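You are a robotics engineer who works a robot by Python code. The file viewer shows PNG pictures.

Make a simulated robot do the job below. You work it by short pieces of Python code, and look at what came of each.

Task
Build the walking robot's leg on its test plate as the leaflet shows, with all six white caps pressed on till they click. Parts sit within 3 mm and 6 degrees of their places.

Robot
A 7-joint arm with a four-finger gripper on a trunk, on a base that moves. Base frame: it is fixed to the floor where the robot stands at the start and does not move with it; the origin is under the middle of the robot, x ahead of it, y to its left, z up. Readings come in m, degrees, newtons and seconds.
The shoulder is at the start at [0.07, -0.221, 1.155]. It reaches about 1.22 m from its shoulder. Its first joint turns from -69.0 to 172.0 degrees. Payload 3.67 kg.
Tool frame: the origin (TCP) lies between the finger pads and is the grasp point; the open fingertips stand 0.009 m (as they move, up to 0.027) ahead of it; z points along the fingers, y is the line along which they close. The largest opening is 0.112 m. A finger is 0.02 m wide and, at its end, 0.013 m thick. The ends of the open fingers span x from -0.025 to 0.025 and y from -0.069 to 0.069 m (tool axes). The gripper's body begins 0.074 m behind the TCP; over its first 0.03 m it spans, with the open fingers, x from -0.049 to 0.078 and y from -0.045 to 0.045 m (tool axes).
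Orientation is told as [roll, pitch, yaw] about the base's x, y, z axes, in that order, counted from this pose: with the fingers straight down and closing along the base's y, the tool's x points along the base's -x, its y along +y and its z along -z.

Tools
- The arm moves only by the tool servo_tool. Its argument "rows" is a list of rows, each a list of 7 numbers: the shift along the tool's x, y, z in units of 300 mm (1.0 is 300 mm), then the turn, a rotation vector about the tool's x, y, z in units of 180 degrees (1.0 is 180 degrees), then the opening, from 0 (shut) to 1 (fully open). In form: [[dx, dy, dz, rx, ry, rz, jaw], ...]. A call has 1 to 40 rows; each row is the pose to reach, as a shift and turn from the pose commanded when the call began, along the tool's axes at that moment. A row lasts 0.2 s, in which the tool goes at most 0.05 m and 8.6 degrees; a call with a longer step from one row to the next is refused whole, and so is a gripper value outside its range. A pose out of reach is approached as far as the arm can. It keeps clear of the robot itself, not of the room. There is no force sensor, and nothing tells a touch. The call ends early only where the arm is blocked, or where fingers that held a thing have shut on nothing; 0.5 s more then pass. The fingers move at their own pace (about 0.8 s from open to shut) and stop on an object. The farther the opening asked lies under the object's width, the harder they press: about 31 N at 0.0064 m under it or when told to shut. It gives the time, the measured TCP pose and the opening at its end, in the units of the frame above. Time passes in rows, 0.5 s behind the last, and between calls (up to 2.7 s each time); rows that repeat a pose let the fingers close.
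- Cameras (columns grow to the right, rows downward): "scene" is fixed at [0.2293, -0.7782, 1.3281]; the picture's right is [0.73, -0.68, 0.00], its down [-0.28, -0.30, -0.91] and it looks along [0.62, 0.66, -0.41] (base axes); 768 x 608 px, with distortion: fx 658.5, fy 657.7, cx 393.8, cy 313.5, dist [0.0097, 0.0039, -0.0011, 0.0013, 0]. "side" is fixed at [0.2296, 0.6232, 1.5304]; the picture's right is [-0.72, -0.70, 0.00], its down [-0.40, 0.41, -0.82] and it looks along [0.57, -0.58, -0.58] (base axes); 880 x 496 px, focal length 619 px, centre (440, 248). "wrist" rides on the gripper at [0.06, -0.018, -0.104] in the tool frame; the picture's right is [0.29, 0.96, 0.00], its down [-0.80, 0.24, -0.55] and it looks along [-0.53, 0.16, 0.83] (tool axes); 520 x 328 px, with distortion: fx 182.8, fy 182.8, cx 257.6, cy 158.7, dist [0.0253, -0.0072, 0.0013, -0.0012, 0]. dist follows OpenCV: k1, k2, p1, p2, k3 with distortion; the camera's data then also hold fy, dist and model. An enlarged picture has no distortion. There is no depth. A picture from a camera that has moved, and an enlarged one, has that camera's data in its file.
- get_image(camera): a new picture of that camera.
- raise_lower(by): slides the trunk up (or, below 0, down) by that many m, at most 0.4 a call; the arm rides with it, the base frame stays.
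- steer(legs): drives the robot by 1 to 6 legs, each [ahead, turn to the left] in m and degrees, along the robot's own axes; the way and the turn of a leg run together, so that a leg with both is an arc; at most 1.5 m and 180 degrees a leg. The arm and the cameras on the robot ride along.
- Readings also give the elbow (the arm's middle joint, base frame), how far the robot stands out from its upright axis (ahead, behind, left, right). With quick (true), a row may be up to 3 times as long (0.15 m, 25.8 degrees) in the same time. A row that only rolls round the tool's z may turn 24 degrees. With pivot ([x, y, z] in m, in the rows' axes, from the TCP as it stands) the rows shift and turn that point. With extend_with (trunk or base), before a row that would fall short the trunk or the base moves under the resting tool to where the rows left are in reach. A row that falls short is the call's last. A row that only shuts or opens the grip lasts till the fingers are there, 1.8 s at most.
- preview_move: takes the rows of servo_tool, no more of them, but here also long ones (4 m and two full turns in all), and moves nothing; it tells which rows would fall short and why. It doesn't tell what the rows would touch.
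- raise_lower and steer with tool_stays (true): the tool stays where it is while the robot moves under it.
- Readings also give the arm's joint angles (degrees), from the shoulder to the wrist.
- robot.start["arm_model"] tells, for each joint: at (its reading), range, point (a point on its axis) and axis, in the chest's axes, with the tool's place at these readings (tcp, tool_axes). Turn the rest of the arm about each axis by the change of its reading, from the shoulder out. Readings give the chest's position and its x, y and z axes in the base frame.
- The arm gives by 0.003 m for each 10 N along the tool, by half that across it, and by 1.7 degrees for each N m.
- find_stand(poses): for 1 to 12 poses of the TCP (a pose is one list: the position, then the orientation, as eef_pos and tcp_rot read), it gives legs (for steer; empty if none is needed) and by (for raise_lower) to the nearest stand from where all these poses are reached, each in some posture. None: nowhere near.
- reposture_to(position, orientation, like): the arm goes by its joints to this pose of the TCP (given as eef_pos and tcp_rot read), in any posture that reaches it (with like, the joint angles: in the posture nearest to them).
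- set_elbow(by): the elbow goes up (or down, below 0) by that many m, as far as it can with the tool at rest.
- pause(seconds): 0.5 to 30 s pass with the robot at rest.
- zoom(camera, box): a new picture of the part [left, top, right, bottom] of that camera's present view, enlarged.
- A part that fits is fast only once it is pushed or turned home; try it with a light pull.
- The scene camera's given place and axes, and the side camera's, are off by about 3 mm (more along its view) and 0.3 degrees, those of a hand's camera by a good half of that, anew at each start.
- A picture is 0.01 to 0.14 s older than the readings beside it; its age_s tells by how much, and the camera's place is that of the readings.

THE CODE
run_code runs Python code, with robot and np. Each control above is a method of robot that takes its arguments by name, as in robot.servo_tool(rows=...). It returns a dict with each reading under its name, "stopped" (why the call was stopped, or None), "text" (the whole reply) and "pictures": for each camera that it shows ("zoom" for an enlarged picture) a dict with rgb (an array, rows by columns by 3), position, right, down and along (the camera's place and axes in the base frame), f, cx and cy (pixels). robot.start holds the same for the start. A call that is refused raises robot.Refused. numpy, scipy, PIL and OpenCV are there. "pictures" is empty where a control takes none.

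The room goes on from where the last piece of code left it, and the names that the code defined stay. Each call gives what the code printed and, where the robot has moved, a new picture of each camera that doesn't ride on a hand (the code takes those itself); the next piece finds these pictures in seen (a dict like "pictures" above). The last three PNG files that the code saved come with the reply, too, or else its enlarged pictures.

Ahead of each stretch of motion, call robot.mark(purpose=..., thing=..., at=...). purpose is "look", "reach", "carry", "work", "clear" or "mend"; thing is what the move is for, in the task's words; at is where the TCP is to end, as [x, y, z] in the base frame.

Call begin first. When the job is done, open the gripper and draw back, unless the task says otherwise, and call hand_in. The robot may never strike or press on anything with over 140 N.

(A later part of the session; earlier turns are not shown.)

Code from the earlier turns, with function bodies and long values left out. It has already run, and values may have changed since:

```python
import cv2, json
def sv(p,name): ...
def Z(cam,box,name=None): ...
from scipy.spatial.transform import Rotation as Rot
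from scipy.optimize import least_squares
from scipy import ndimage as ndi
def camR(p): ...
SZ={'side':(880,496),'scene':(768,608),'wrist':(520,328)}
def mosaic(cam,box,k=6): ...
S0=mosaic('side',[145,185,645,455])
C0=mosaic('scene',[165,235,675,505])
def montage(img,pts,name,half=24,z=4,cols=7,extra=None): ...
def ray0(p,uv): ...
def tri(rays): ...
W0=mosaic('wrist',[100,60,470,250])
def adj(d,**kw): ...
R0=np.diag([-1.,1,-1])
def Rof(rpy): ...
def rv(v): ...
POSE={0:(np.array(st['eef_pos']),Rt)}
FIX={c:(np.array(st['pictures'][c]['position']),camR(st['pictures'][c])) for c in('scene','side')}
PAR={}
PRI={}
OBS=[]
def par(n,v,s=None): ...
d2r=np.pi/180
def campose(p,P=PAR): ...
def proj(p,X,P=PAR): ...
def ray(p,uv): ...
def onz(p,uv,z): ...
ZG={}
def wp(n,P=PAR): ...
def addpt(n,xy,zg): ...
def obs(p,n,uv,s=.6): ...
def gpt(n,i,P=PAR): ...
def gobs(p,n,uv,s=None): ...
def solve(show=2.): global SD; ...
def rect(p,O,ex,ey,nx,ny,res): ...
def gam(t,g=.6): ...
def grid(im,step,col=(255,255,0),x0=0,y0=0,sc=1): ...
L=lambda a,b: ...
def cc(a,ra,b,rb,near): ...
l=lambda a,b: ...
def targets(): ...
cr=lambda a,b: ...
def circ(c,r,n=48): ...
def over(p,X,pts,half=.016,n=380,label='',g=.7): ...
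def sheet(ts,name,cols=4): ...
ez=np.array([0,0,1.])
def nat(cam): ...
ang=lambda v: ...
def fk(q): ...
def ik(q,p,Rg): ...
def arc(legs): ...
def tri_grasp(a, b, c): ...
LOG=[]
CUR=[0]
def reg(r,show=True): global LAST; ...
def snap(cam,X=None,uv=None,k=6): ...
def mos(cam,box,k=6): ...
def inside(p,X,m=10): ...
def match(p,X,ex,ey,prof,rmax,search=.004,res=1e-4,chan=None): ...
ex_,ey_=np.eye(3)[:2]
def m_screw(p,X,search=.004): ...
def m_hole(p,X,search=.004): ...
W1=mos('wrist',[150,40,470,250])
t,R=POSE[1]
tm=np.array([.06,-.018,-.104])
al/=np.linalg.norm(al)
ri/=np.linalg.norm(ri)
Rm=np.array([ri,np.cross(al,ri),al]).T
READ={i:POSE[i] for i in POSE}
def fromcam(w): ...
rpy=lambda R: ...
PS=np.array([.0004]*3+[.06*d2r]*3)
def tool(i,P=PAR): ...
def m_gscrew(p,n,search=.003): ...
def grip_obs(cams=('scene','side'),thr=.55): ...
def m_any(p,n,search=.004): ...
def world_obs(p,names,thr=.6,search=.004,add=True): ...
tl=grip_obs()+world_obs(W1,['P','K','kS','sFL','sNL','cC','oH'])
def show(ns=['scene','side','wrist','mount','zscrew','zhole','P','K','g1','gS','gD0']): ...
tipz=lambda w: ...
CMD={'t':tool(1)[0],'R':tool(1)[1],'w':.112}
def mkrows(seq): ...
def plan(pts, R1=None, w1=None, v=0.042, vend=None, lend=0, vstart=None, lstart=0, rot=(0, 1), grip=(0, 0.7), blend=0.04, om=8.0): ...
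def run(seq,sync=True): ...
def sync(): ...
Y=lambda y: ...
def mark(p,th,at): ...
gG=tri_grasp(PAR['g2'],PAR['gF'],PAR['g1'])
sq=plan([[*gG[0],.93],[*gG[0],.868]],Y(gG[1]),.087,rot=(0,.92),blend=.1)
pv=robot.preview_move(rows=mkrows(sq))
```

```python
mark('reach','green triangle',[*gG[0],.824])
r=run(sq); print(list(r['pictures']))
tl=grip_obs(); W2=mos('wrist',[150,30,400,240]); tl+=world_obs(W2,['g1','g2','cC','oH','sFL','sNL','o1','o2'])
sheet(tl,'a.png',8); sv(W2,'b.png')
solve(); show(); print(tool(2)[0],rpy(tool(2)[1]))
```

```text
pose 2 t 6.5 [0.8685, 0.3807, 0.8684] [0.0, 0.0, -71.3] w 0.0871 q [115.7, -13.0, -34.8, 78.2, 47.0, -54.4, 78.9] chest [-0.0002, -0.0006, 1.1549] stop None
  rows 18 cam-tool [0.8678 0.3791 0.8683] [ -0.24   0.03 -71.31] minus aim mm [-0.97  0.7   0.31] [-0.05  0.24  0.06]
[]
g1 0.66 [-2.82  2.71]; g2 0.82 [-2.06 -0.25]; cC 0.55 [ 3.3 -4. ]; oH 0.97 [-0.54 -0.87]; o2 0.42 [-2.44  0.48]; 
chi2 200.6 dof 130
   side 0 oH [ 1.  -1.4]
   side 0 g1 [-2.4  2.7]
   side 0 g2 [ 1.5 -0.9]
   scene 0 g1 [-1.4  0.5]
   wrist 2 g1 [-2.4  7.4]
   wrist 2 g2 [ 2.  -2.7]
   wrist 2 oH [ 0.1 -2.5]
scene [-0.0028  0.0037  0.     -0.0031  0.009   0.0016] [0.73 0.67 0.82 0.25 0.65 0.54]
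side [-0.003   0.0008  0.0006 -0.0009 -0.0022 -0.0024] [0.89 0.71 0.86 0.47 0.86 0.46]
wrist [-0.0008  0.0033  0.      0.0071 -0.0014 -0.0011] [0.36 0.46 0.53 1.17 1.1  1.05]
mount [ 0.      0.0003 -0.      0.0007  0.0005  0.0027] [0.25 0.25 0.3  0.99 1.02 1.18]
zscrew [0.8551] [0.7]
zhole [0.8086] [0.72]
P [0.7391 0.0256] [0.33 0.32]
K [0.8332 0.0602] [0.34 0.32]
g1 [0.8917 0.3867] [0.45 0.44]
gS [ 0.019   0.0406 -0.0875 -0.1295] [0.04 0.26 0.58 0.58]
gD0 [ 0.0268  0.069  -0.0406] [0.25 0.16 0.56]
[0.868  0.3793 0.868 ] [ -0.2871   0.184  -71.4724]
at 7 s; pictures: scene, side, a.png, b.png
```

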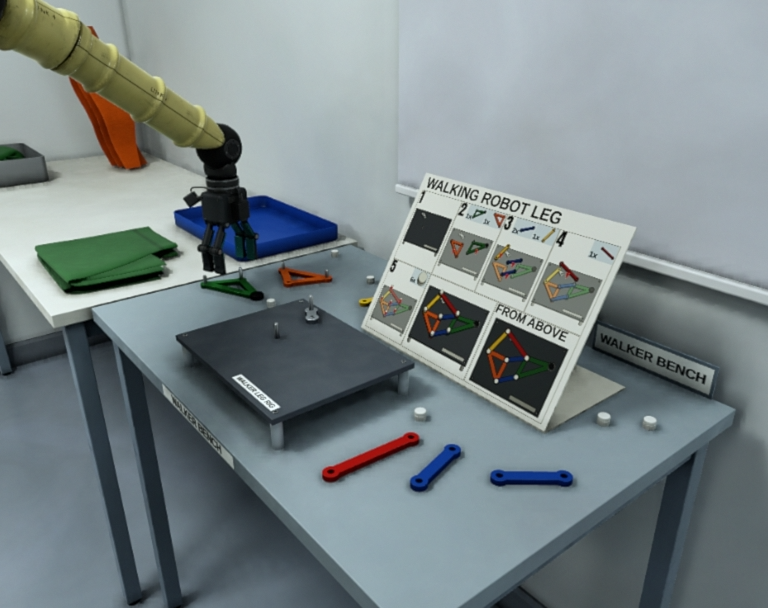

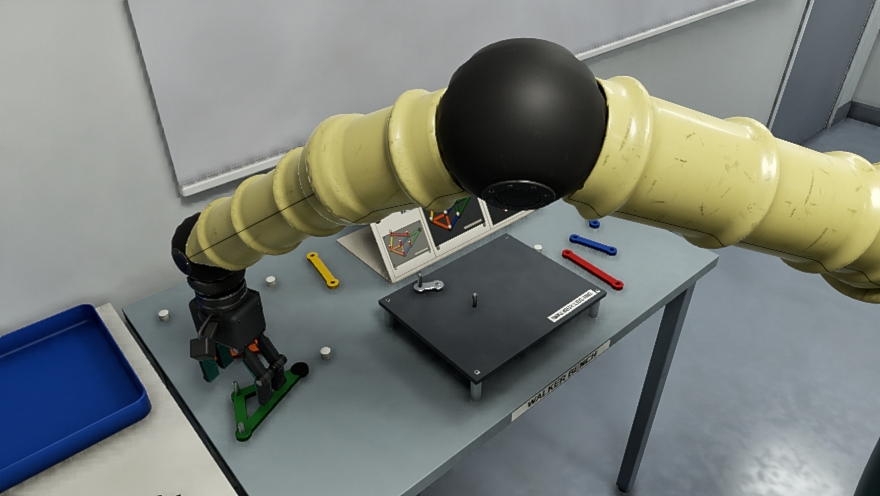

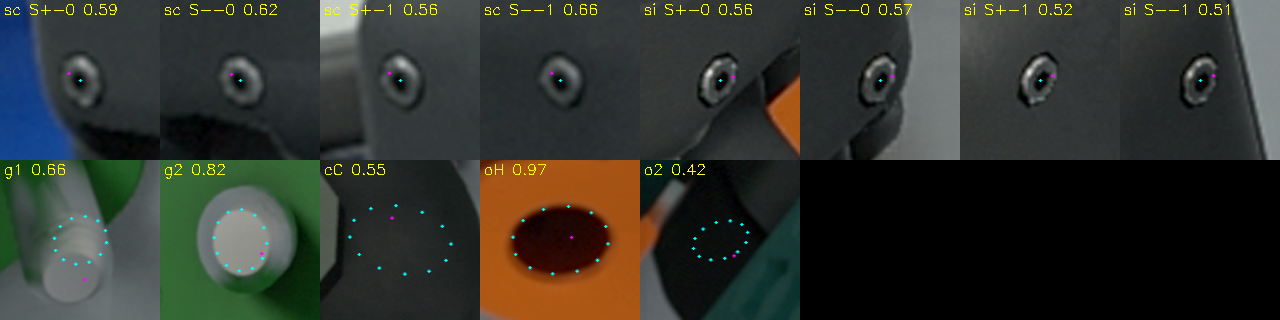

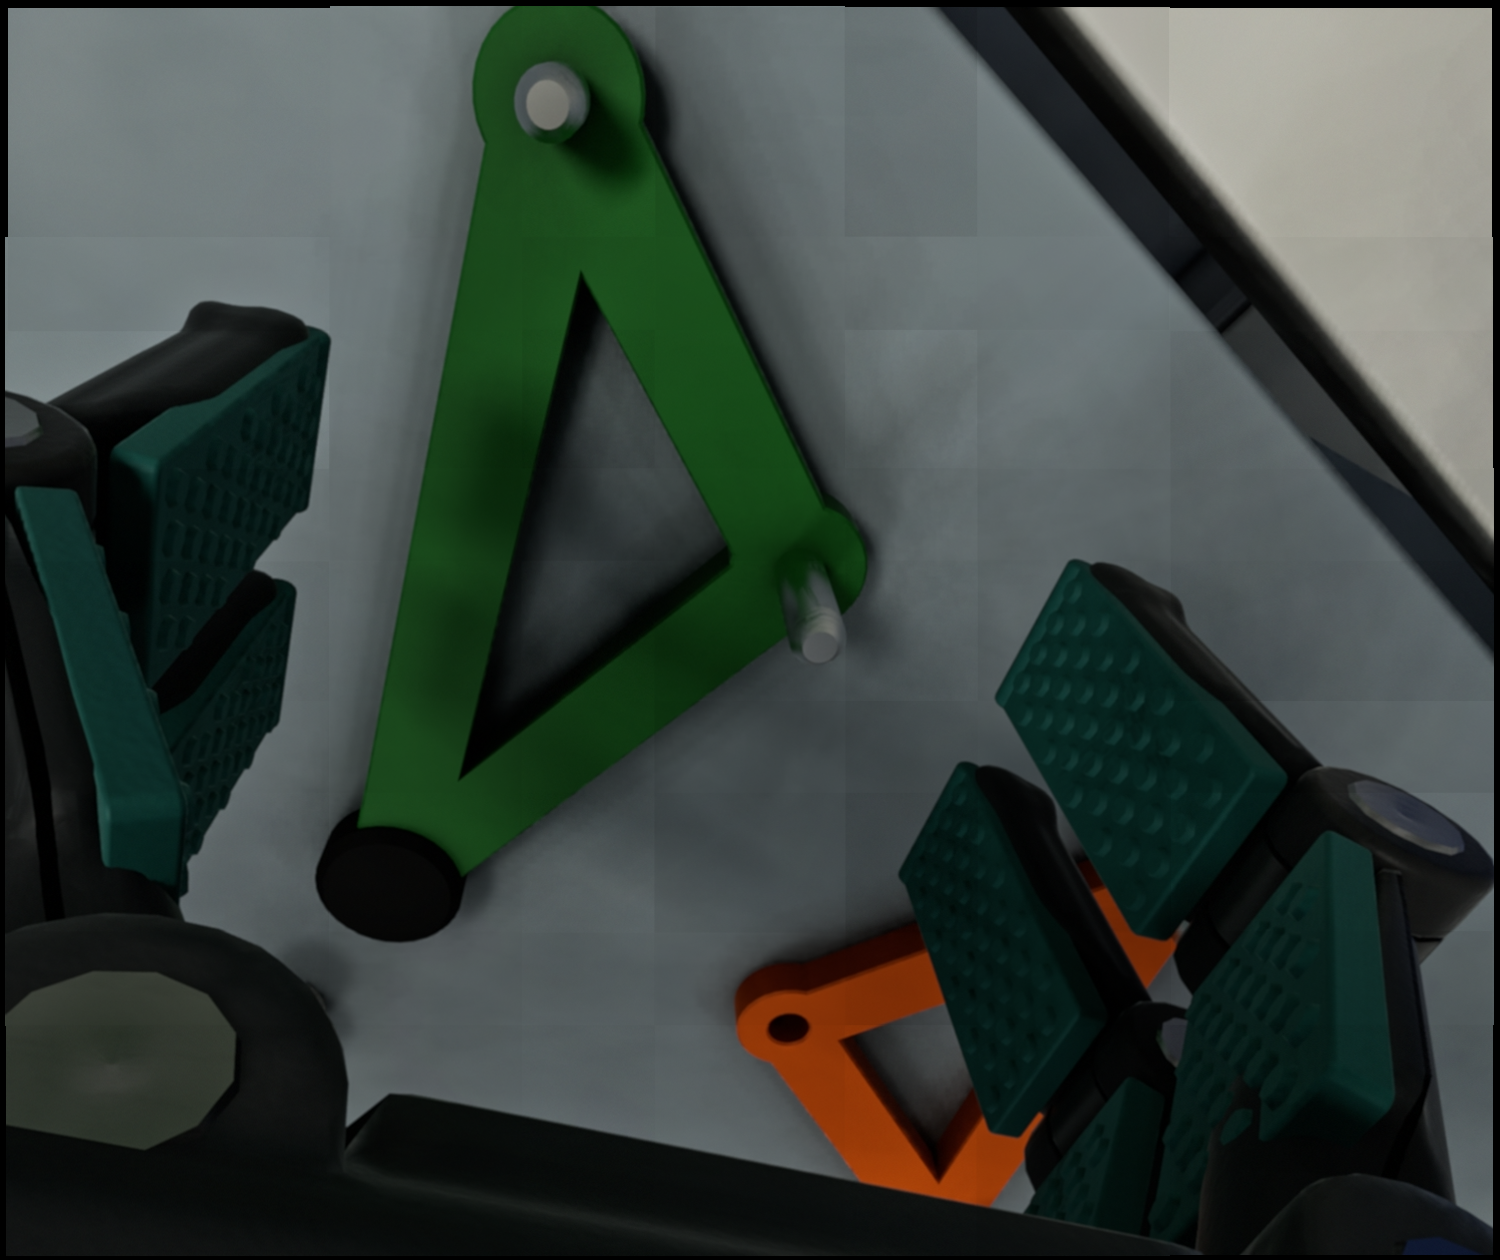

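```python
def drop(p,n): OBS[:]=[o for o in OBS if not(o[0] is p and o[1]==n)]
drop(W2,'g1'); obs(W2,'g1',(820,646.5),1.2); gobs(W2,'J+-',(113,1062),4)
solve(); show(); print(tool(2)[0],rpy(tool(2)[1])); show(['pose0','pose1','pose2','gJ'])
def outline(pts,z,closed=True,r=.0108,hw=.0075):
    Q=[circ([*p,z],r,36) for p in pts]
    for a,b in zip(pts,list(pts[1:])+([pts[0]] if closed else [])):
        e=(b-a)/np.linalg.norm(b-a); n=np.array([-e[1],e[0]])
        for s in(-1,1): Q.append(np.array([[*(a+(b-a)*u+s*hw*n),z] for u in np.linspace(.1,.9,25)]))
    return np.vstack(Q)
o=outline([PAR[k] for k in('g1','g2','gF')],PAR['zhole'][0]+.0003)
sv(over(W2,np.r_[gG[0],.808]+[-.003,.01,0],[o,circ(wp('g1'),.0023,12),circ(wp('g2'),.0023,12),circ(wp('gF'),.0125)],half=.085,n=1100),'a.png')
```

```text
chi2 42.5 dof 132
scene [-0.0025  0.0037  0.     -0.0029  0.0084  0.0014] [0.71 0.67 0.82 0.25 0.63 0.53]
side [-0.0023  0.0004  0.0004 -0.0013 -0.0029 -0.0026] [0.84 0.7  0.84 0.45 0.81 0.44]
wrist [-0.0011  0.0006  0.0002  0.0017 -0.0005 -0.0013] [0.21 0.36 0.52 0.98 1.01 1.04]
mount [ 0.      0.0004 -0.      0.0005 -0.0005  0.0021] [0.25 0.25 0.3  0.99 1.01 1.18]
zscrew [0.8553] [0.7]
zhole [0.8087] [0.71]
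P [0.7389 0.0258] [0.33 0.31]
K [0.8329 0.0604] [0.34 0.32]
g1 [0.8915 0.3862] [0.43 0.42]
gS [ 0.019   0.041  -0.0878 -0.1297] [0.04 0.2  0.57 0.58]
gD0 [ 0.0265  0.0691 -0.0407] [0.21 0.16 0.56]
[0.8682 0.3794 0.868 ] [ -0.2383   0.0011 -71.3813]
pose0 [ 0.0005  0.0001  0.     -0.0008 -0.0005 -0.0006] [0.37 0.37 0.27 0.76 0.71 0.74]
pose1 [-0.0007 -0.0002  0.0003 -0.0003  0.0008  0.0007] [0.33 0.33 0.28 0.83 0.79 0.81]
pose2 [ 0.0002  0.     -0.0003 -0.0004 -0.0003 -0.0009] [0.37 0.37 0.29 0.91 0.91 0.9 ]
gJ [ 0.0264  0.028  -0.0787] [0.2  0.13 0.58]
at 7 s; pictures: a.png
```

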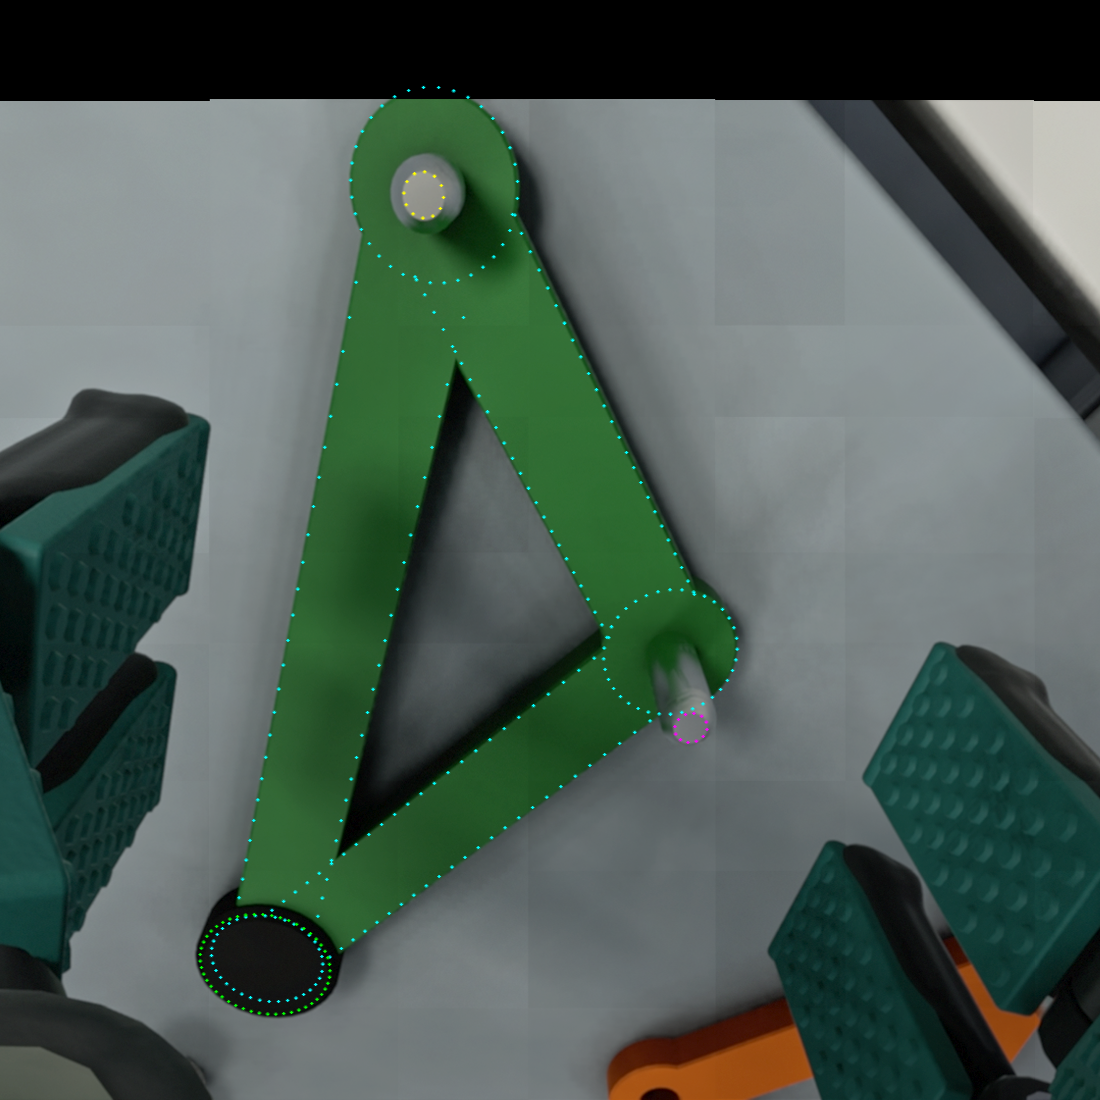

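```python
ZT=PAR['zhole'][0]-.0086; ZPL=PAR['zP'][0]-.026
gG=tri_grasp(PAR['g2'],PAR['gF'],PAR['g1']); sync()
sq=plan([[*gG[0],ZT+.0012+tipz(.069)]],Y(gG[1]),.081,v=.025,vend=.006,lend=.004,rot=(0,.5))
t,R,w=sq[-1]; sq+=[(t,R,.072),(t,R,.063),(t,R,.063)]
r=run(sq)
def views(X,half=.06,n=620,pts=[],cams=('scene','side'),g=.7):
    ps=[snap(c,X) for c in cams]
    return ps,[over(p,X,pts,half=half,n=n,label=p['cam'],g=g) for p in ps]
tl=grip_obs(); solve(); print(tool(3)[0],rpy(tool(3)[1]))
W3=mos('wrist',[150,0,400,240]); o=outline([PAR[k] for k in('g1','g2','gF')],PAR['zhole'][0]+.0003)
pts=[o,circ(wp('g1'),.0023,12),circ(wp('g2'),.0023,12),circ(wp('gF'),.0125)]
sv(over(W3,np.r_[gG[0],.808]+[-.003,.01,0],pts,half=.085,n=1100),'a.png')
ps,ts=views(np.r_[gG[0],.815],pts=pts); sheet(ts,'b.png',2)
```

```text
pose 3 t 8.7 [0.8666, 0.377, 0.826] [0.3, -0.2, -71.3] w 0.0706 q [113.1, -12.3, -33.6, 78.0, 47.7, -50.9, 78.4] chest [-0.0002, -0.001, 1.1549] stop None
  rows 7 cam-tool [0.8681 0.3761 0.8268] [  0.34  -0.17 -71.41] minus aim mm [ 0.58 -2.04  2.18] [-0.06 -0.38 -0.17]
chi2 45.0 dof 138
[0.8678 0.3761 0.8265] [  0.3601  -0.176  -71.4206]
at 9 s; pictures: scene, side, a.png, b.png
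```

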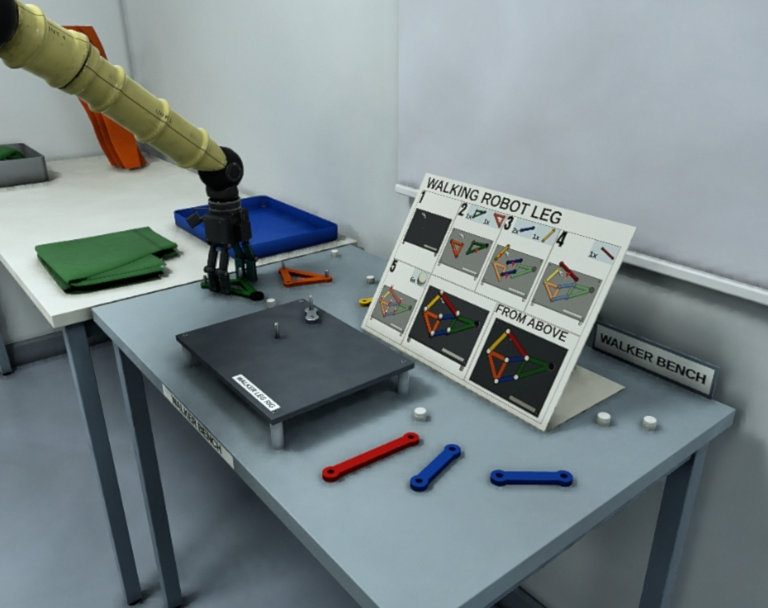

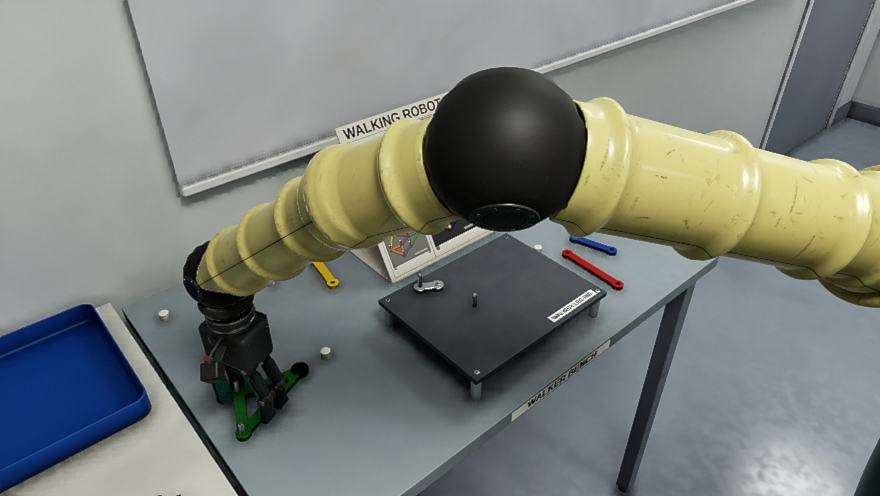

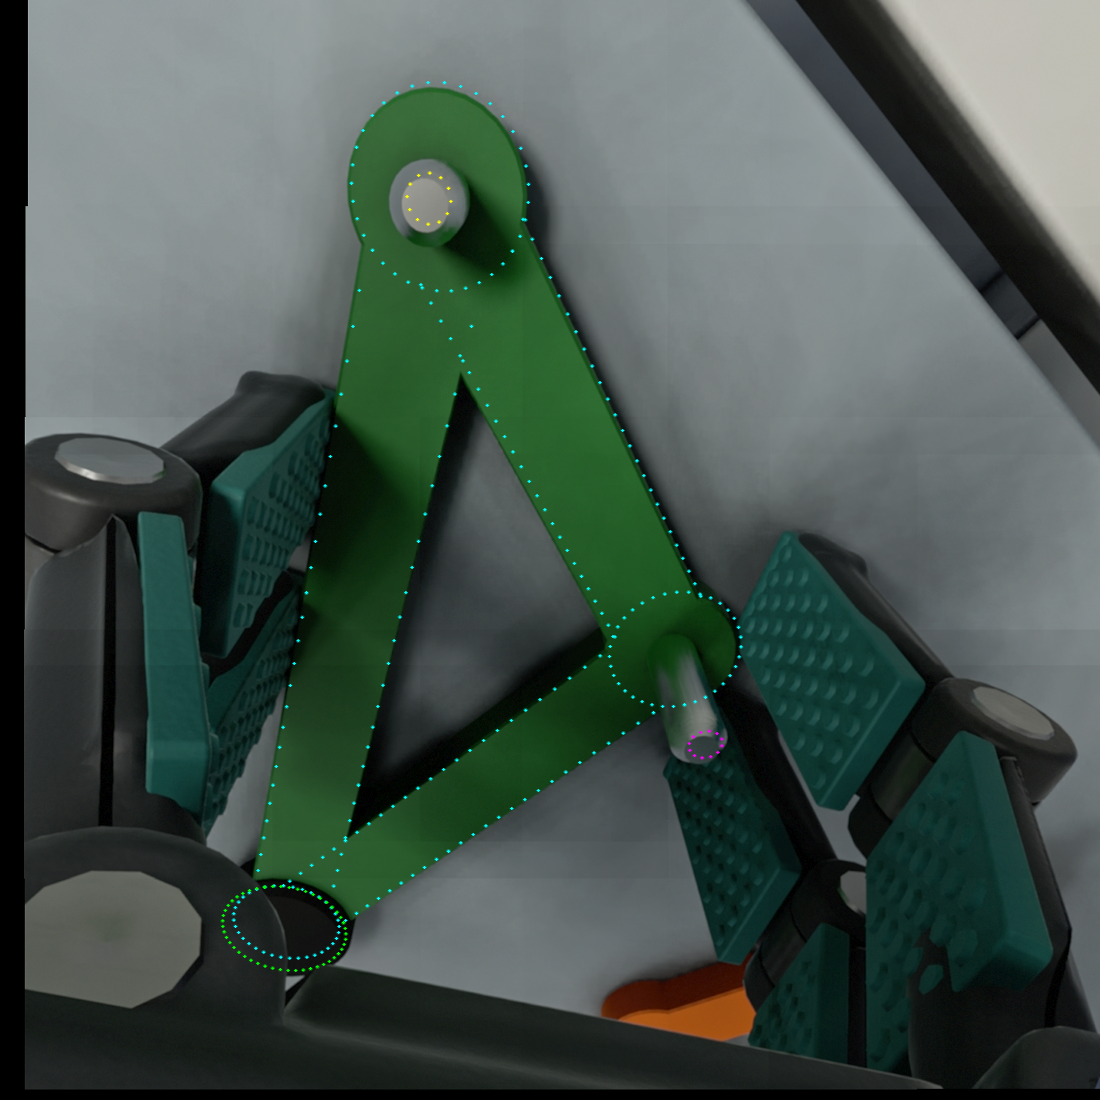

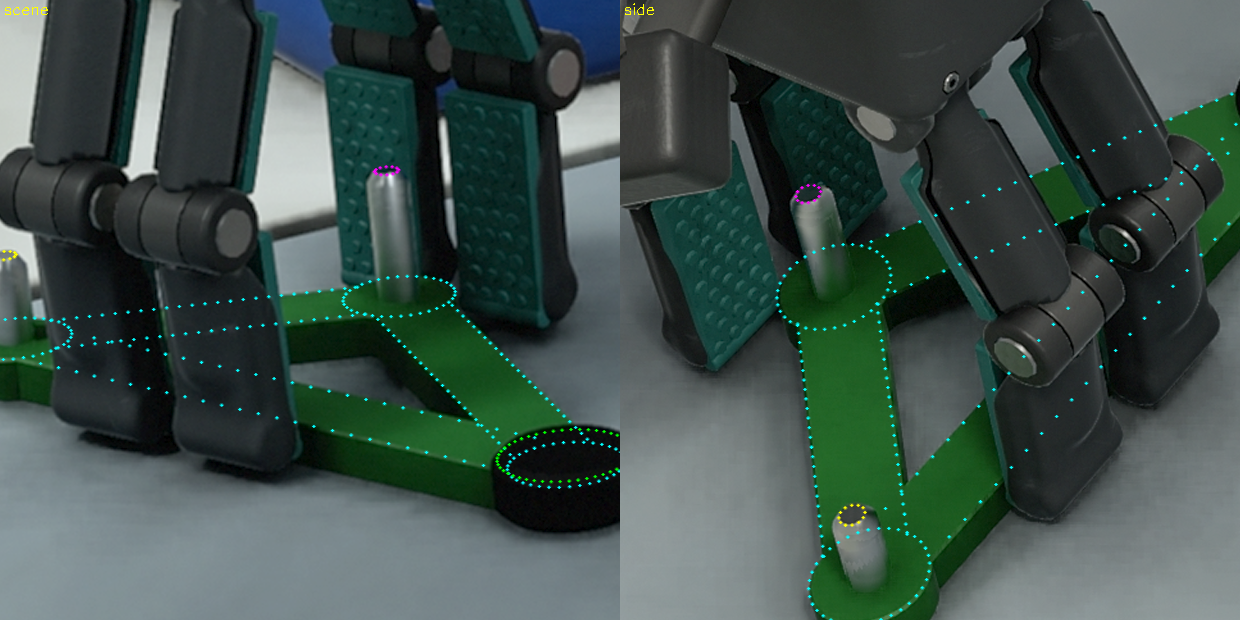

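```python
def fingers(i,w):
    t,R=tool(i); z=tipz(w); Q=[];D=[]
    for sy in(-1,1):
        for x in np.r_[np.linspace(.005,.025,11),-np.linspace(.005,.025,11)]: Q.append(t+R@[x,sy*w/2,z])
        for sx in(-1,1): D.append(t+R@[sx*.0265,sy*(w/2+.013),z-.0496])
    return [np.array(Q),np.array(D)]
f=fingers(3,.0706); g=f[0].copy(); g[:,2]=ZT
sheet([over(p,np.r_[gG[0],.825],f+[g],half=.055,n=900,g=.55) for p in ps],'a.png',2)
for i,d in LOG:
    t,R,_,_=fk(np.array(d['joint angles'])); Rc=np.array(d['chest axes']).T
    print(i,Rc@t+d['chest position'],rpy(Rc@R),tool(i)[0],d['chest axes'])
```

```text
1 [0.7097 0.0976 1.1755] [ 0.017   0.0086 45.3976] [0.7095 0.0974 1.1746] [[0.7011, 0.7131, 0.0], [-0.7131, 0.7011, 0.0007], [0.0005, -0.0005, 1.0]]
2 [0.867  0.3788 0.8683] [ -0.1055  -0.0412 -71.306 ] [0.8683 0.3792 0.8682] [[0.7018, 0.7124, -0.0004], [-0.7124, 0.7018, 0.0], [0.0003, 0.0003, 1.0]]
3 [0.8664 0.3764 0.826 ] [  0.4306  -0.1811 -71.2628] [0.8678 0.3761 0.8265] [[0.7018, 0.7124, -0.0001], [-0.7124, 0.7018, 0.0002], [0.0002, -0.0001, 1.0]]
at 9 s; pictures: a.png
```

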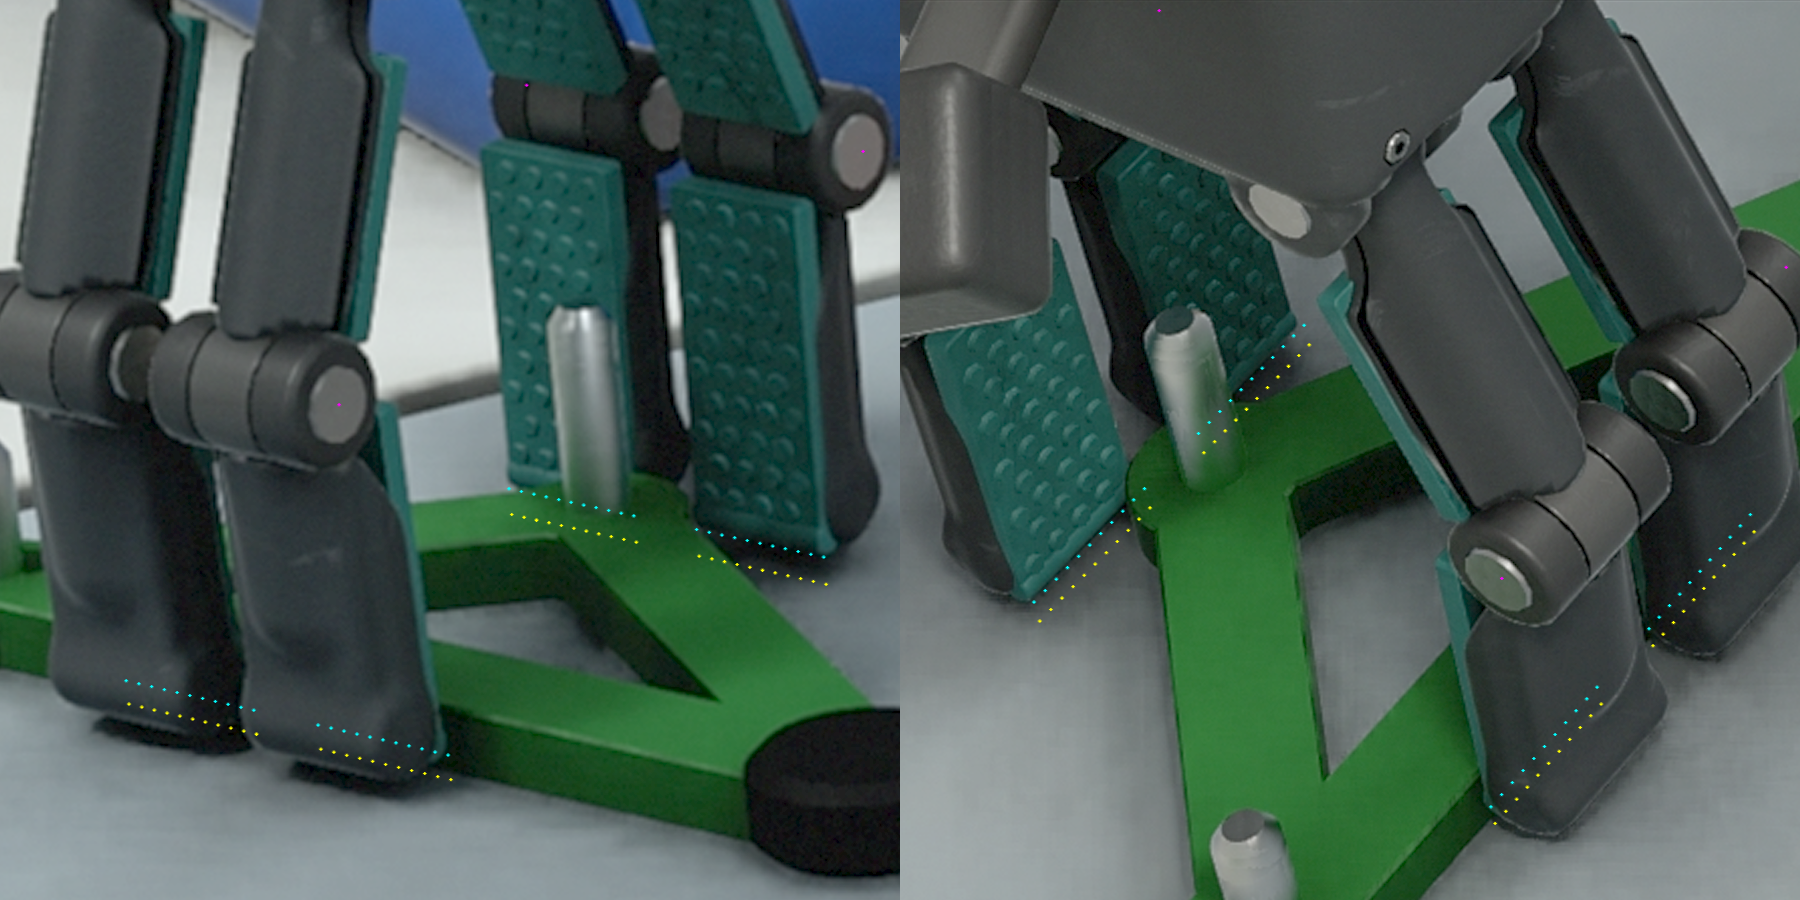

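```python
HUE={'green':(120,28,.42),'orange':(20,10,.7),'red':(0,9,.65),'yellow':(49,11,.6),'blue':(222,16,.62)}
def cmask(rgb,col):
    hsv=cv2.cvtColor(rgb.astype(np.float32)/255,cv2.COLOR_RGB2HSV); h,dh,s=HUE[col]
    return (np.abs((hsv[...,0]-h+180)%360-180)<dh)&(hsv[...,1]>s)&(hsv[...,2]>.035)
def model(J,skip=(),r=.0108,hw=.0075):
    J=np.array(J); E=[(0,1)] if len(J)==2 else [(0,1),(1,2),(2,0)]; Q=[]
    for k,j in enumerate(J):
        if k not in skip: Q+=[[*(j+r*np.array([np.cos(a),np.sin(a)])),np.cos(a),np.sin(a)] for a in np.linspace(0,2*np.pi,60,endpoint=False)]
    for i,k in E:
        a,b=J[i],J[k]; Ln=np.linalg.norm(b-a); e=(b-a)/Ln; n=np.array([-e[1],e[0]])
        for s in(-1,1): Q+=[[*(a+e*u+s*hw*n),*(s*n)] for u in np.arange(0,Ln,.002)]
    Q=np.array(Q); ok=np.ones(len(Q),bool); q=Q[:,:2]+Q[:,2:]*.001
    for k,j in enumerate(J): ok&=np.linalg.norm(q-j,axis=1)>(r+.0009 if k not in skip else .02)
    for i,k in E:
        a,b=J[i],J[k]; u=np.clip((q-a)@(b-a)/((b-a)@(b-a)),0,1); ok&=np.linalg.norm(q-a-u[:,None]*(b-a),axis=1)>hw+.0009
    return dict(J=np.c_[J,np.zeros(len(J))],Q=np.c_[Q[ok,:2],np.zeros(ok.sum())],N=np.c_[Q[ok,2:],np.zeros(ok.sum())])
def mkpart(names,col,skip=()):
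    J=np.array([PAR[n] for n in names]); c=J.mean(0); m=model(J-c,skip); m.update(col=col,t=np.r_[c,PAR['zhole'][0]+.0003],R=np.eye(3)); return m
def joints(m): return m['J']@m['R'].T+m['t']
TH=.0088
def sil(m,p,t,R):
    c=(campose(p)[0]-t)@R; Q=m['Q'].copy(); front=((c-Q)*m['N']).sum(1)>0
    Q[:,2]=np.where(front,-TH+.0003,-.0003); return Q
def fitpart(m,pics,sz=.0003,stilt=.2,ranges=(.004,.002,.001,.0007),sxy=.01):
    t0,Ra=m['t'].copy(),m['R'].copy(); x=np.zeros(6); masks=[cmask(p['rgb'],m['col']).astype(np.float32) for p in pics]
    pose=lambda x:(t0+x[:3],rv(x[3:])@Ra); sg=np.array([sxy,sxy,sz,stilt*d2r,stilt*d2r,10*d2r])
    for rg in ranges:
        t,R=pose(x); data=[]
        for p,mk in zip(pics,masks):
            Q=sil(m,p,t,R); X=Q@R.T+t; Nw=m['N']@R.T; Tw=np.cross(R[:,2],Nw); uv=proj(p,X)
            tg=proj(p,X+1e-4*Tw)-uv; nn=np.c_[tg[:,1],-tg[:,0]]; nn/=np.linalg.norm(nn,axis=1)[:,None]; nn*=np.sign(((proj(p,X+1e-4*Nw)-uv)*nn).sum(1))[:,None]
            ct,cR=campose(p); sc=p['f']/np.median((X-ct)@cR[:,2]); K=int(rg*sc*2)+2; hw_=7
            s=np.arange(-K-hw_,K+hw_+1)*.5; G=(uv[:,None]+s[None,:,None]*nn[:,None]).astype(np.float32)
            pm=cv2.remap(mk,G[...,0],G[...,1],cv2.INTER_LINEAR); pc=cv2.remap(p['rgb'].astype(np.float32),G[...,0],G[...,1],cv2.INTER_LINEAR)
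            stp=ndi.correlate1d(pm,np.r_[np.ones(hw_),0,-np.ones(hw_)]/hw_,axis=1); stp[:,:hw_]=0; stp[:,-hw_:]=0
            k=stp.argmax(1); ok=(stp.max(1)>.72)&(G.min((1,2))>10)&(G[...,0].max(1)<mk.shape[1]-10)&(G[...,1].max(1)<mk.shape[0]-10)
            gr=(ndi.gaussian_filter1d(pc,1,axis=1,order=1)**2).sum(2); wv=gr*(np.abs(np.arange(len(s))[None]-k[:,None])<=4)
            so=(wv*s).sum(1)/(wv.sum(1)+1e-9)
            data.append((p,Q[ok],(uv+so[:,None]*nn)[ok],nn[ok],max(.8,sc*.00015),sc))
        def res(x):
            t,R=pose(x); e=np.concatenate([((proj(p,Q@R.T+t)-u)*n).sum(1)/s for p,Q,u,n,s,_ in data])
            c=max(1,rg/.001); return np.r_[np.sign(e)*c*np.sqrt(np.log1p((e/c)**2))*.5,x/sg]
        x=least_squares(res,x,x_scale=1e-3).x
    m['t'],m['R']=pose(x)
    info=[]
    for p,Q,u,n,s,sc in data:
        e=((proj(p,Q@m['R'].T+m['t'])-u)*n).sum(1)/sc*1000; info.append((p['cam'],len(e),round(float(np.median(np.abs(e))),2) if len(e) else None))
    print('fit',m['col'],(x[:3]*1000).round(2),(x[3:]/d2r).round(2),info); return m
def ovpart(m,p,half=.08,n=700,extra=[],X=None,g=.7):
    return over(p,m['t'] if X is None else X,[sil(m,p,m['t'],m['R'])@m['R'].T+m['t']]+list(extra),half=half,n=n,label=p['cam'],g=g)
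def attach(m,i=None):
    t,R=tool(CUR[0] if i is None else i); m['ht']=R.T@(m['t']-t); m['hR']=R.T@m['R']; print('in hand mm',((m['J']@m['hR'].T+m['ht'])*1000).round(2).tolist())
def follow(m):
    t,R=tool(CUR[0]); m['t']=t+R@m['ht']; m['R']=R@m['hR']
GR=mkpart(['g1','g2','gF'],'green',skip=(2,)); fitpart(GR,[S0,C0,W2],sz=.002,stilt=2)
OR=mkpart(['oH','o1','o2'],'orange'); fitpart(OR,[S0,C0,W1],sz=.002,stilt=2)
for nm,c in((['b1','b2'],'blue'),(['c1','c2'],'blue'),(['r1','r2'],'red')): fitpart(mkpart(nm,c),[S0,C0,W0],sz=.002,stilt=2)
fitpart(GR,[W3]+ps,sz=.002,stilt=2); attach(GR); print(joints(GR))
sheet([ovpart(GR,p,n=600) for p in [W3]+ps],'a.png',3)
```

```text
fit green [-0.29  0.06  0.17] [ 0.19 -0.6   0.03] [('side', 249, 0.26), ('scene', 210, 0.23), ('wrist', 211, 0.44)]
fit orange [ 0.13 -0.05 -0.22] [ 0.17 -0.18  0.01] [('side', 269, 0.29), ('scene', 246, 0.24), ('wrist', 273, 0.27)]
fit blue [ 0.06  0.23 -0.05] [-1.   -0.22 -0.01] [('side', 152, 0.09), ('scene', 147, 0.24), ('wrist', 150, 0.15)]
fit blue [ 0.01 -0.14 -0.26] [ 1.58 -1.63 -0.02] [('side', 144, 0.31), ('scene', 152, 0.11), ('wrist', 152, 0.17)]
fit red [ 0.03 -0.01 -0.16] [ 0.71 -0.13 -0.01] [('side', 198, 0.25), ('scene', 198, 0.23), ('wrist', 198, 0.21)]
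fit green [ 0.55 -0.44  0.03] [-0.06  0.32  0.15] [('wrist', 200, 0.16), ('scene', 138, 0.22), ('side', 121, 0.42)]
in hand mm [[1.59, 25.8, 17.13], [52.71, -26.89, 16.89], [-81.24, -26.06, 17.39]]
[[0.8918 0.3858 0.8095]
 [0.8256 0.4175 0.8093]
 [0.8691 0.2908 0.8092]]
at 9 s; pictures: a.png
```

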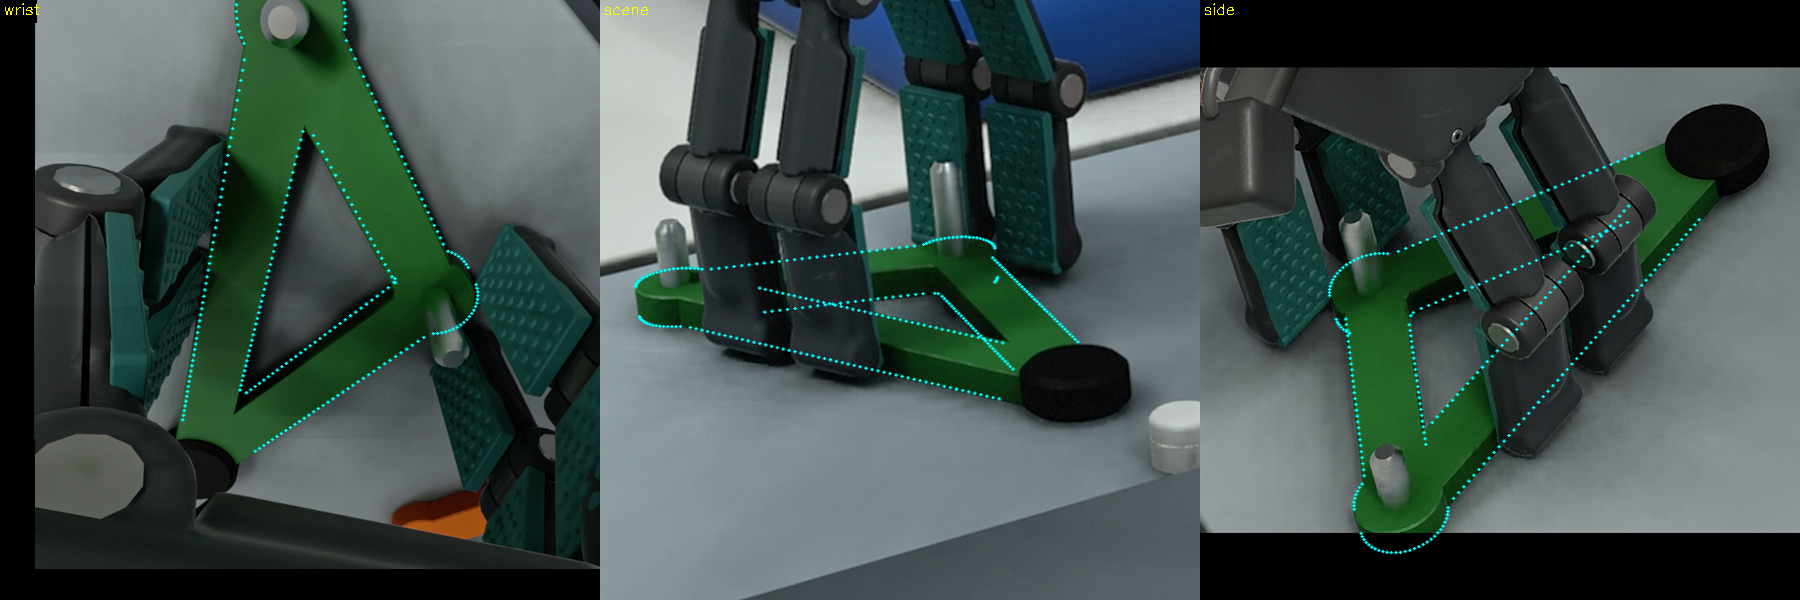

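```python
def goal(m,pts,ztop,level=True,wts=None):
    # tool pose that puts the part's joints on pts
    Jh=m['J']@m['hR'].T+m['ht']; pts=np.array(pts); n=len(pts); wts=np.ones(n) if wts is None else np.array(wts,float); wts=wts/wts.sum()
    if level:
        nz=m['hR'][:,2]; Rl=R0@Rot.align_vectors([[0,0,-1]],[nz])[0].as_matrix()
    else: Rl=R0
    A=(Jh@Rl.T)[:n]; ca=wts@A; cb=wts@pts; a=A[:,:2]-ca[:2]; b=pts-cb
    th=np.arctan2((wts*(a[:,0]*b[:,1]-a[:,1]*b[:,0])).sum(),(wts*(a*b).sum(1)).sum()); Rz=rv([0,0,th])
    return np.r_[cb,ztop]-Rz@ca,Rz@Rl
T=targets()
tg,Rg=goal(GR,[T['C'],T['D']],ZPL+.009,level=False); print(tg,rpy(Rg))
mark('carry','green triangle',tg)
c=CMD['t']; sq=plan([[c[0],c[1],.935],[tg[0],tg[1],.945],tg+.007*ez],Rg,vstart=.012,lstart=.01,vend=.01,lend=.005,rot=(.15,.85),blend=.05)
r=run(sq)
```

```text
[ 0.7485 -0.0624  0.8802] [  0.       0.     -56.9297]
pose 4 t 12.9 [0.7502, -0.0649, 0.8869] [0.4, -0.3, -57.2] w 0.0706 q [141.7, 12.7, -40.5, 122.7, 39.9, -24.8, 25.8] chest [0.0002, -0.0007, 1.1548] stop None
  rows 18 cam-tool [ 0.7505 -0.0636  0.887 ] [  0.22  -0.3  -57.24] minus aim mm [ 1.99 -1.25 -0.17] [-0.14 -0.35 -0.31]
at 13 s; pictures: scene, side
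```

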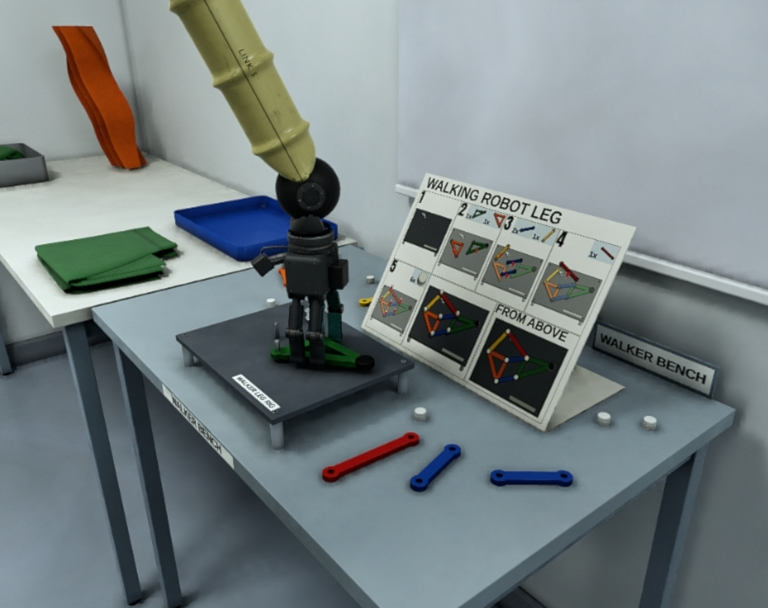

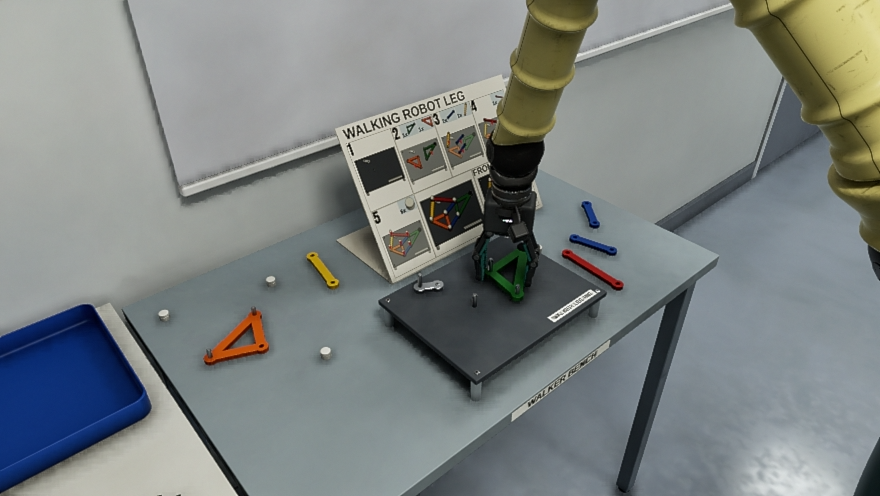

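```python
import inspect
def chroma(p,col):
    f=p['rgb'].astype(np.float32); r,g,b=f[...,0],f[...,1],f[...,2]
    c={'green':g-np.maximum(r,b),'orange':r-b,'red':r-np.maximum(g,b),'yellow':np.minimum(r,g)-b,'blue':b-np.maximum(r,g)}[col]
    near=cv2.dilate(cmask(p['rgb'],col).astype(np.uint8),np.ones((5,5),np.uint8))
    return np.maximum(c,0)*near
def topq(m,p,t,R):
    Q=m['Q']-m['N']*.0001; Q[:,2]=-.00015; return Q
def fitpart(m,pics,sz=.0003,stilt=.2,ranges=(.003,.0015,.001,.0007),sxy=.01):
    t0,Ra=m['t'].copy(),m['R'].copy(); x=np.zeros(6); masks=[chroma(p,m['col']) for p in pics]
    pose=lambda x:(t0+x[:3],rv(x[3:])@Ra); sg=np.array([sxy,sxy,sz,stilt*d2r,stilt*d2r,10*d2r])
    for rg in ranges:
        t,R=pose(x); data=[]
        for p,mk in zip(pics,masks):
            Q=topq(m,p,t,R); X=Q@R.T+t; Nw=m['N']@R.T; Tw=np.cross(R[:,2],Nw); uv=proj(p,X)
            tg=proj(p,X+1e-4*Tw)-uv; nn=np.c_[tg[:,1],-tg[:,0]]; nn/=np.linalg.norm(nn,axis=1)[:,None]; nn*=np.sign(((proj(p,X+1e-4*Nw)-uv)*nn).sum(1))[:,None]
            ct,cR=campose(p); sc=p['f']/np.median((X-ct)@cR[:,2]); K=int(rg*sc*2)+2; hw_=int(max(7,sc*1.5))
            s=np.arange(-K-hw_,K+hw_+1)*.5; G=(uv[:,None]+s[None,:,None]*nn[:,None]).astype(np.float32)
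            pm=cv2.remap(mk,G[...,0],G[...,1],cv2.INTER_LINEAR); pc=cv2.remap(p['rgb'].astype(np.float32),G[...,0],G[...,1],cv2.INTER_LINEAR)
            stp=ndi.correlate1d(pm,np.r_[np.ones(hw_),0,-np.ones(hw_)]/hw_,axis=1); stp[:,:hw_]=0; stp[:,-hw_:]=0
            k=stp.argmax(1); ok=(stp.max(1)>np.maximum(10,.3*pm.max(1)))&(G.min((1,2))>10)&(G[...,0].max(1)<mk.shape[1]-10)&(G[...,1].max(1)<mk.shape[0]-10)&(k>hw_)&(k<len(s)-hw_-1)
            gr=(ndi.gaussian_filter1d(pc,1,axis=1,order=1)**2).sum(2); wv=gr*(np.abs(np.arange(len(s))[None]-k[:,None])<=4)
            so=(wv*s).sum(1)/(wv.sum(1)+1e-9)
            data.append((p,Q[ok],(uv+so[:,None]*nn)[ok],nn[ok],max(.8,sc*.00015),sc))
        def res(x):
            t,R=pose(x); e=np.concatenate([((proj(p,Q@R.T+t)-u)*n).sum(1)/s for p,Q,u,n,s,_ in data])
            c=max(1,rg/.001); return np.r_[np.sign(e)*c*np.sqrt(np.log1p((e/c)**2))*.5,x/sg]
        x=least_squares(res,x,x_scale=1e-3).x
    m['t'],m['R']=pose(x); info=[]
    for p,Q,u,n,s,sc in data:
        e=((proj(p,Q@m['R'].T+m['t'])-u)*n).sum(1)/sc*1000; info.append((p['cam'],len(e),round(float(np.median(np.abs(e))),2) if len(e) else None,round(float(np.median(e)),2) if len(e) else None))
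    print('fit',m['col'],(x[:3]*1000).round(2),(x[3:]/d2r).round(2),info); return m
def ovpart(m,p,half=.08,n=700,extra=[],X=None,g=.7):
    return over(p,m['t'] if X is None else X,[topq(m,p,m['t'],m['R'])[::2]@m['R'].T+m['t']]+list(extra),half=half,n=n,label=p['cam'],g=g)
fitpart(mkpart(['g1','g2','gF'],'green',skip=(2,)),[S0,C0,W2],sz=.002,stilt=2)
fitpart(mkpart(['g1','g2','gF'],'green',skip=(2,)),[W2],sz=.002,stilt=2)
for nm,c in((['b1','b2'],'blue'),(['c1','c2'],'blue'),(['r1','r2'],'red')): fitpart(mkpart(nm,c),[S0,C0,W0],sz=.002,stilt=2)
tl=grip_obs(); W4=mos('wrist',[130,0,440,240]); tl+=world_obs(W4,['sFR','P','kS','cD','r1'],search=.002,thr=.85); sheet(tl,'b.png',8)
solve(); print(tool(4)[0],rpy(tool(4)[1])); follow(GR)
ps=[snap(c,GR['t']) for c in('scene','side')]
fitpart(GR,[W4]+ps,sz=.002,stilt=2); attach(GR); print(joints(GR)); T=targets(); print(T['C'],T['D'],T['F'])
sheet([ovpart(GR,p,n=600,half=.1) for p in [W4]+ps],'a.png',3)
```

```text
fit green [0. 0. 0.] [0. 0. 0.] [('side', 0, None, None), ('scene', 0, None, None), ('wrist', 0, None, None)]
fit green [0. 0. 0.] [0. 0. 0.] [('wrist', 0, None, None)]
fit blue [0. 0. 0.] [0. 0. 0.] [('side', 0, None, None), ('scene', 0, None, None), ('wrist', 0, None, None)]
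fit blue [0. 0. 0.] [0. 0. 0.] [('side', 0, None, None), ('scene', 0, None, None), ('wrist', 0, None, None)]
fit red [0. 0. 0.] [0. 0. 0.] [('side', 0, None, None), ('scene', 0, None, None), ('wrist', 0, None, None)]
sFR 0.26 [2.  1.1]; P 0.9 [1.1  1.55]; kS 0.89 [1.7  1.43]; cD -0.07 [-2. -2.]; r1 0.11 [-2.  2.]; 
chi2 56.7 dof 148
[ 0.7502 -0.0644  0.8865] [  0.1609  -0.2922 -57.1615]
fit green [0. 0. 0.] [0. 0. 0.] [('wrist', 0, None, None), ('scene', 0, None, None), ('side', 0, None, None)]
in hand mm [[1.59, 25.8, 17.13], [52.71, -26.89, 16.89], [-81.24, -26.06, 17.39]]
[[ 0.7711 -0.0492  0.8694]
 [ 0.6991 -0.0348  0.8693]
 [ 0.7724 -0.1469  0.8695]]
[ 0.7695 -0.0467] [ 0.6975 -0.0327] [ 0.7712 -0.1444]
at 13 s; pictures: b.png, a.png
```

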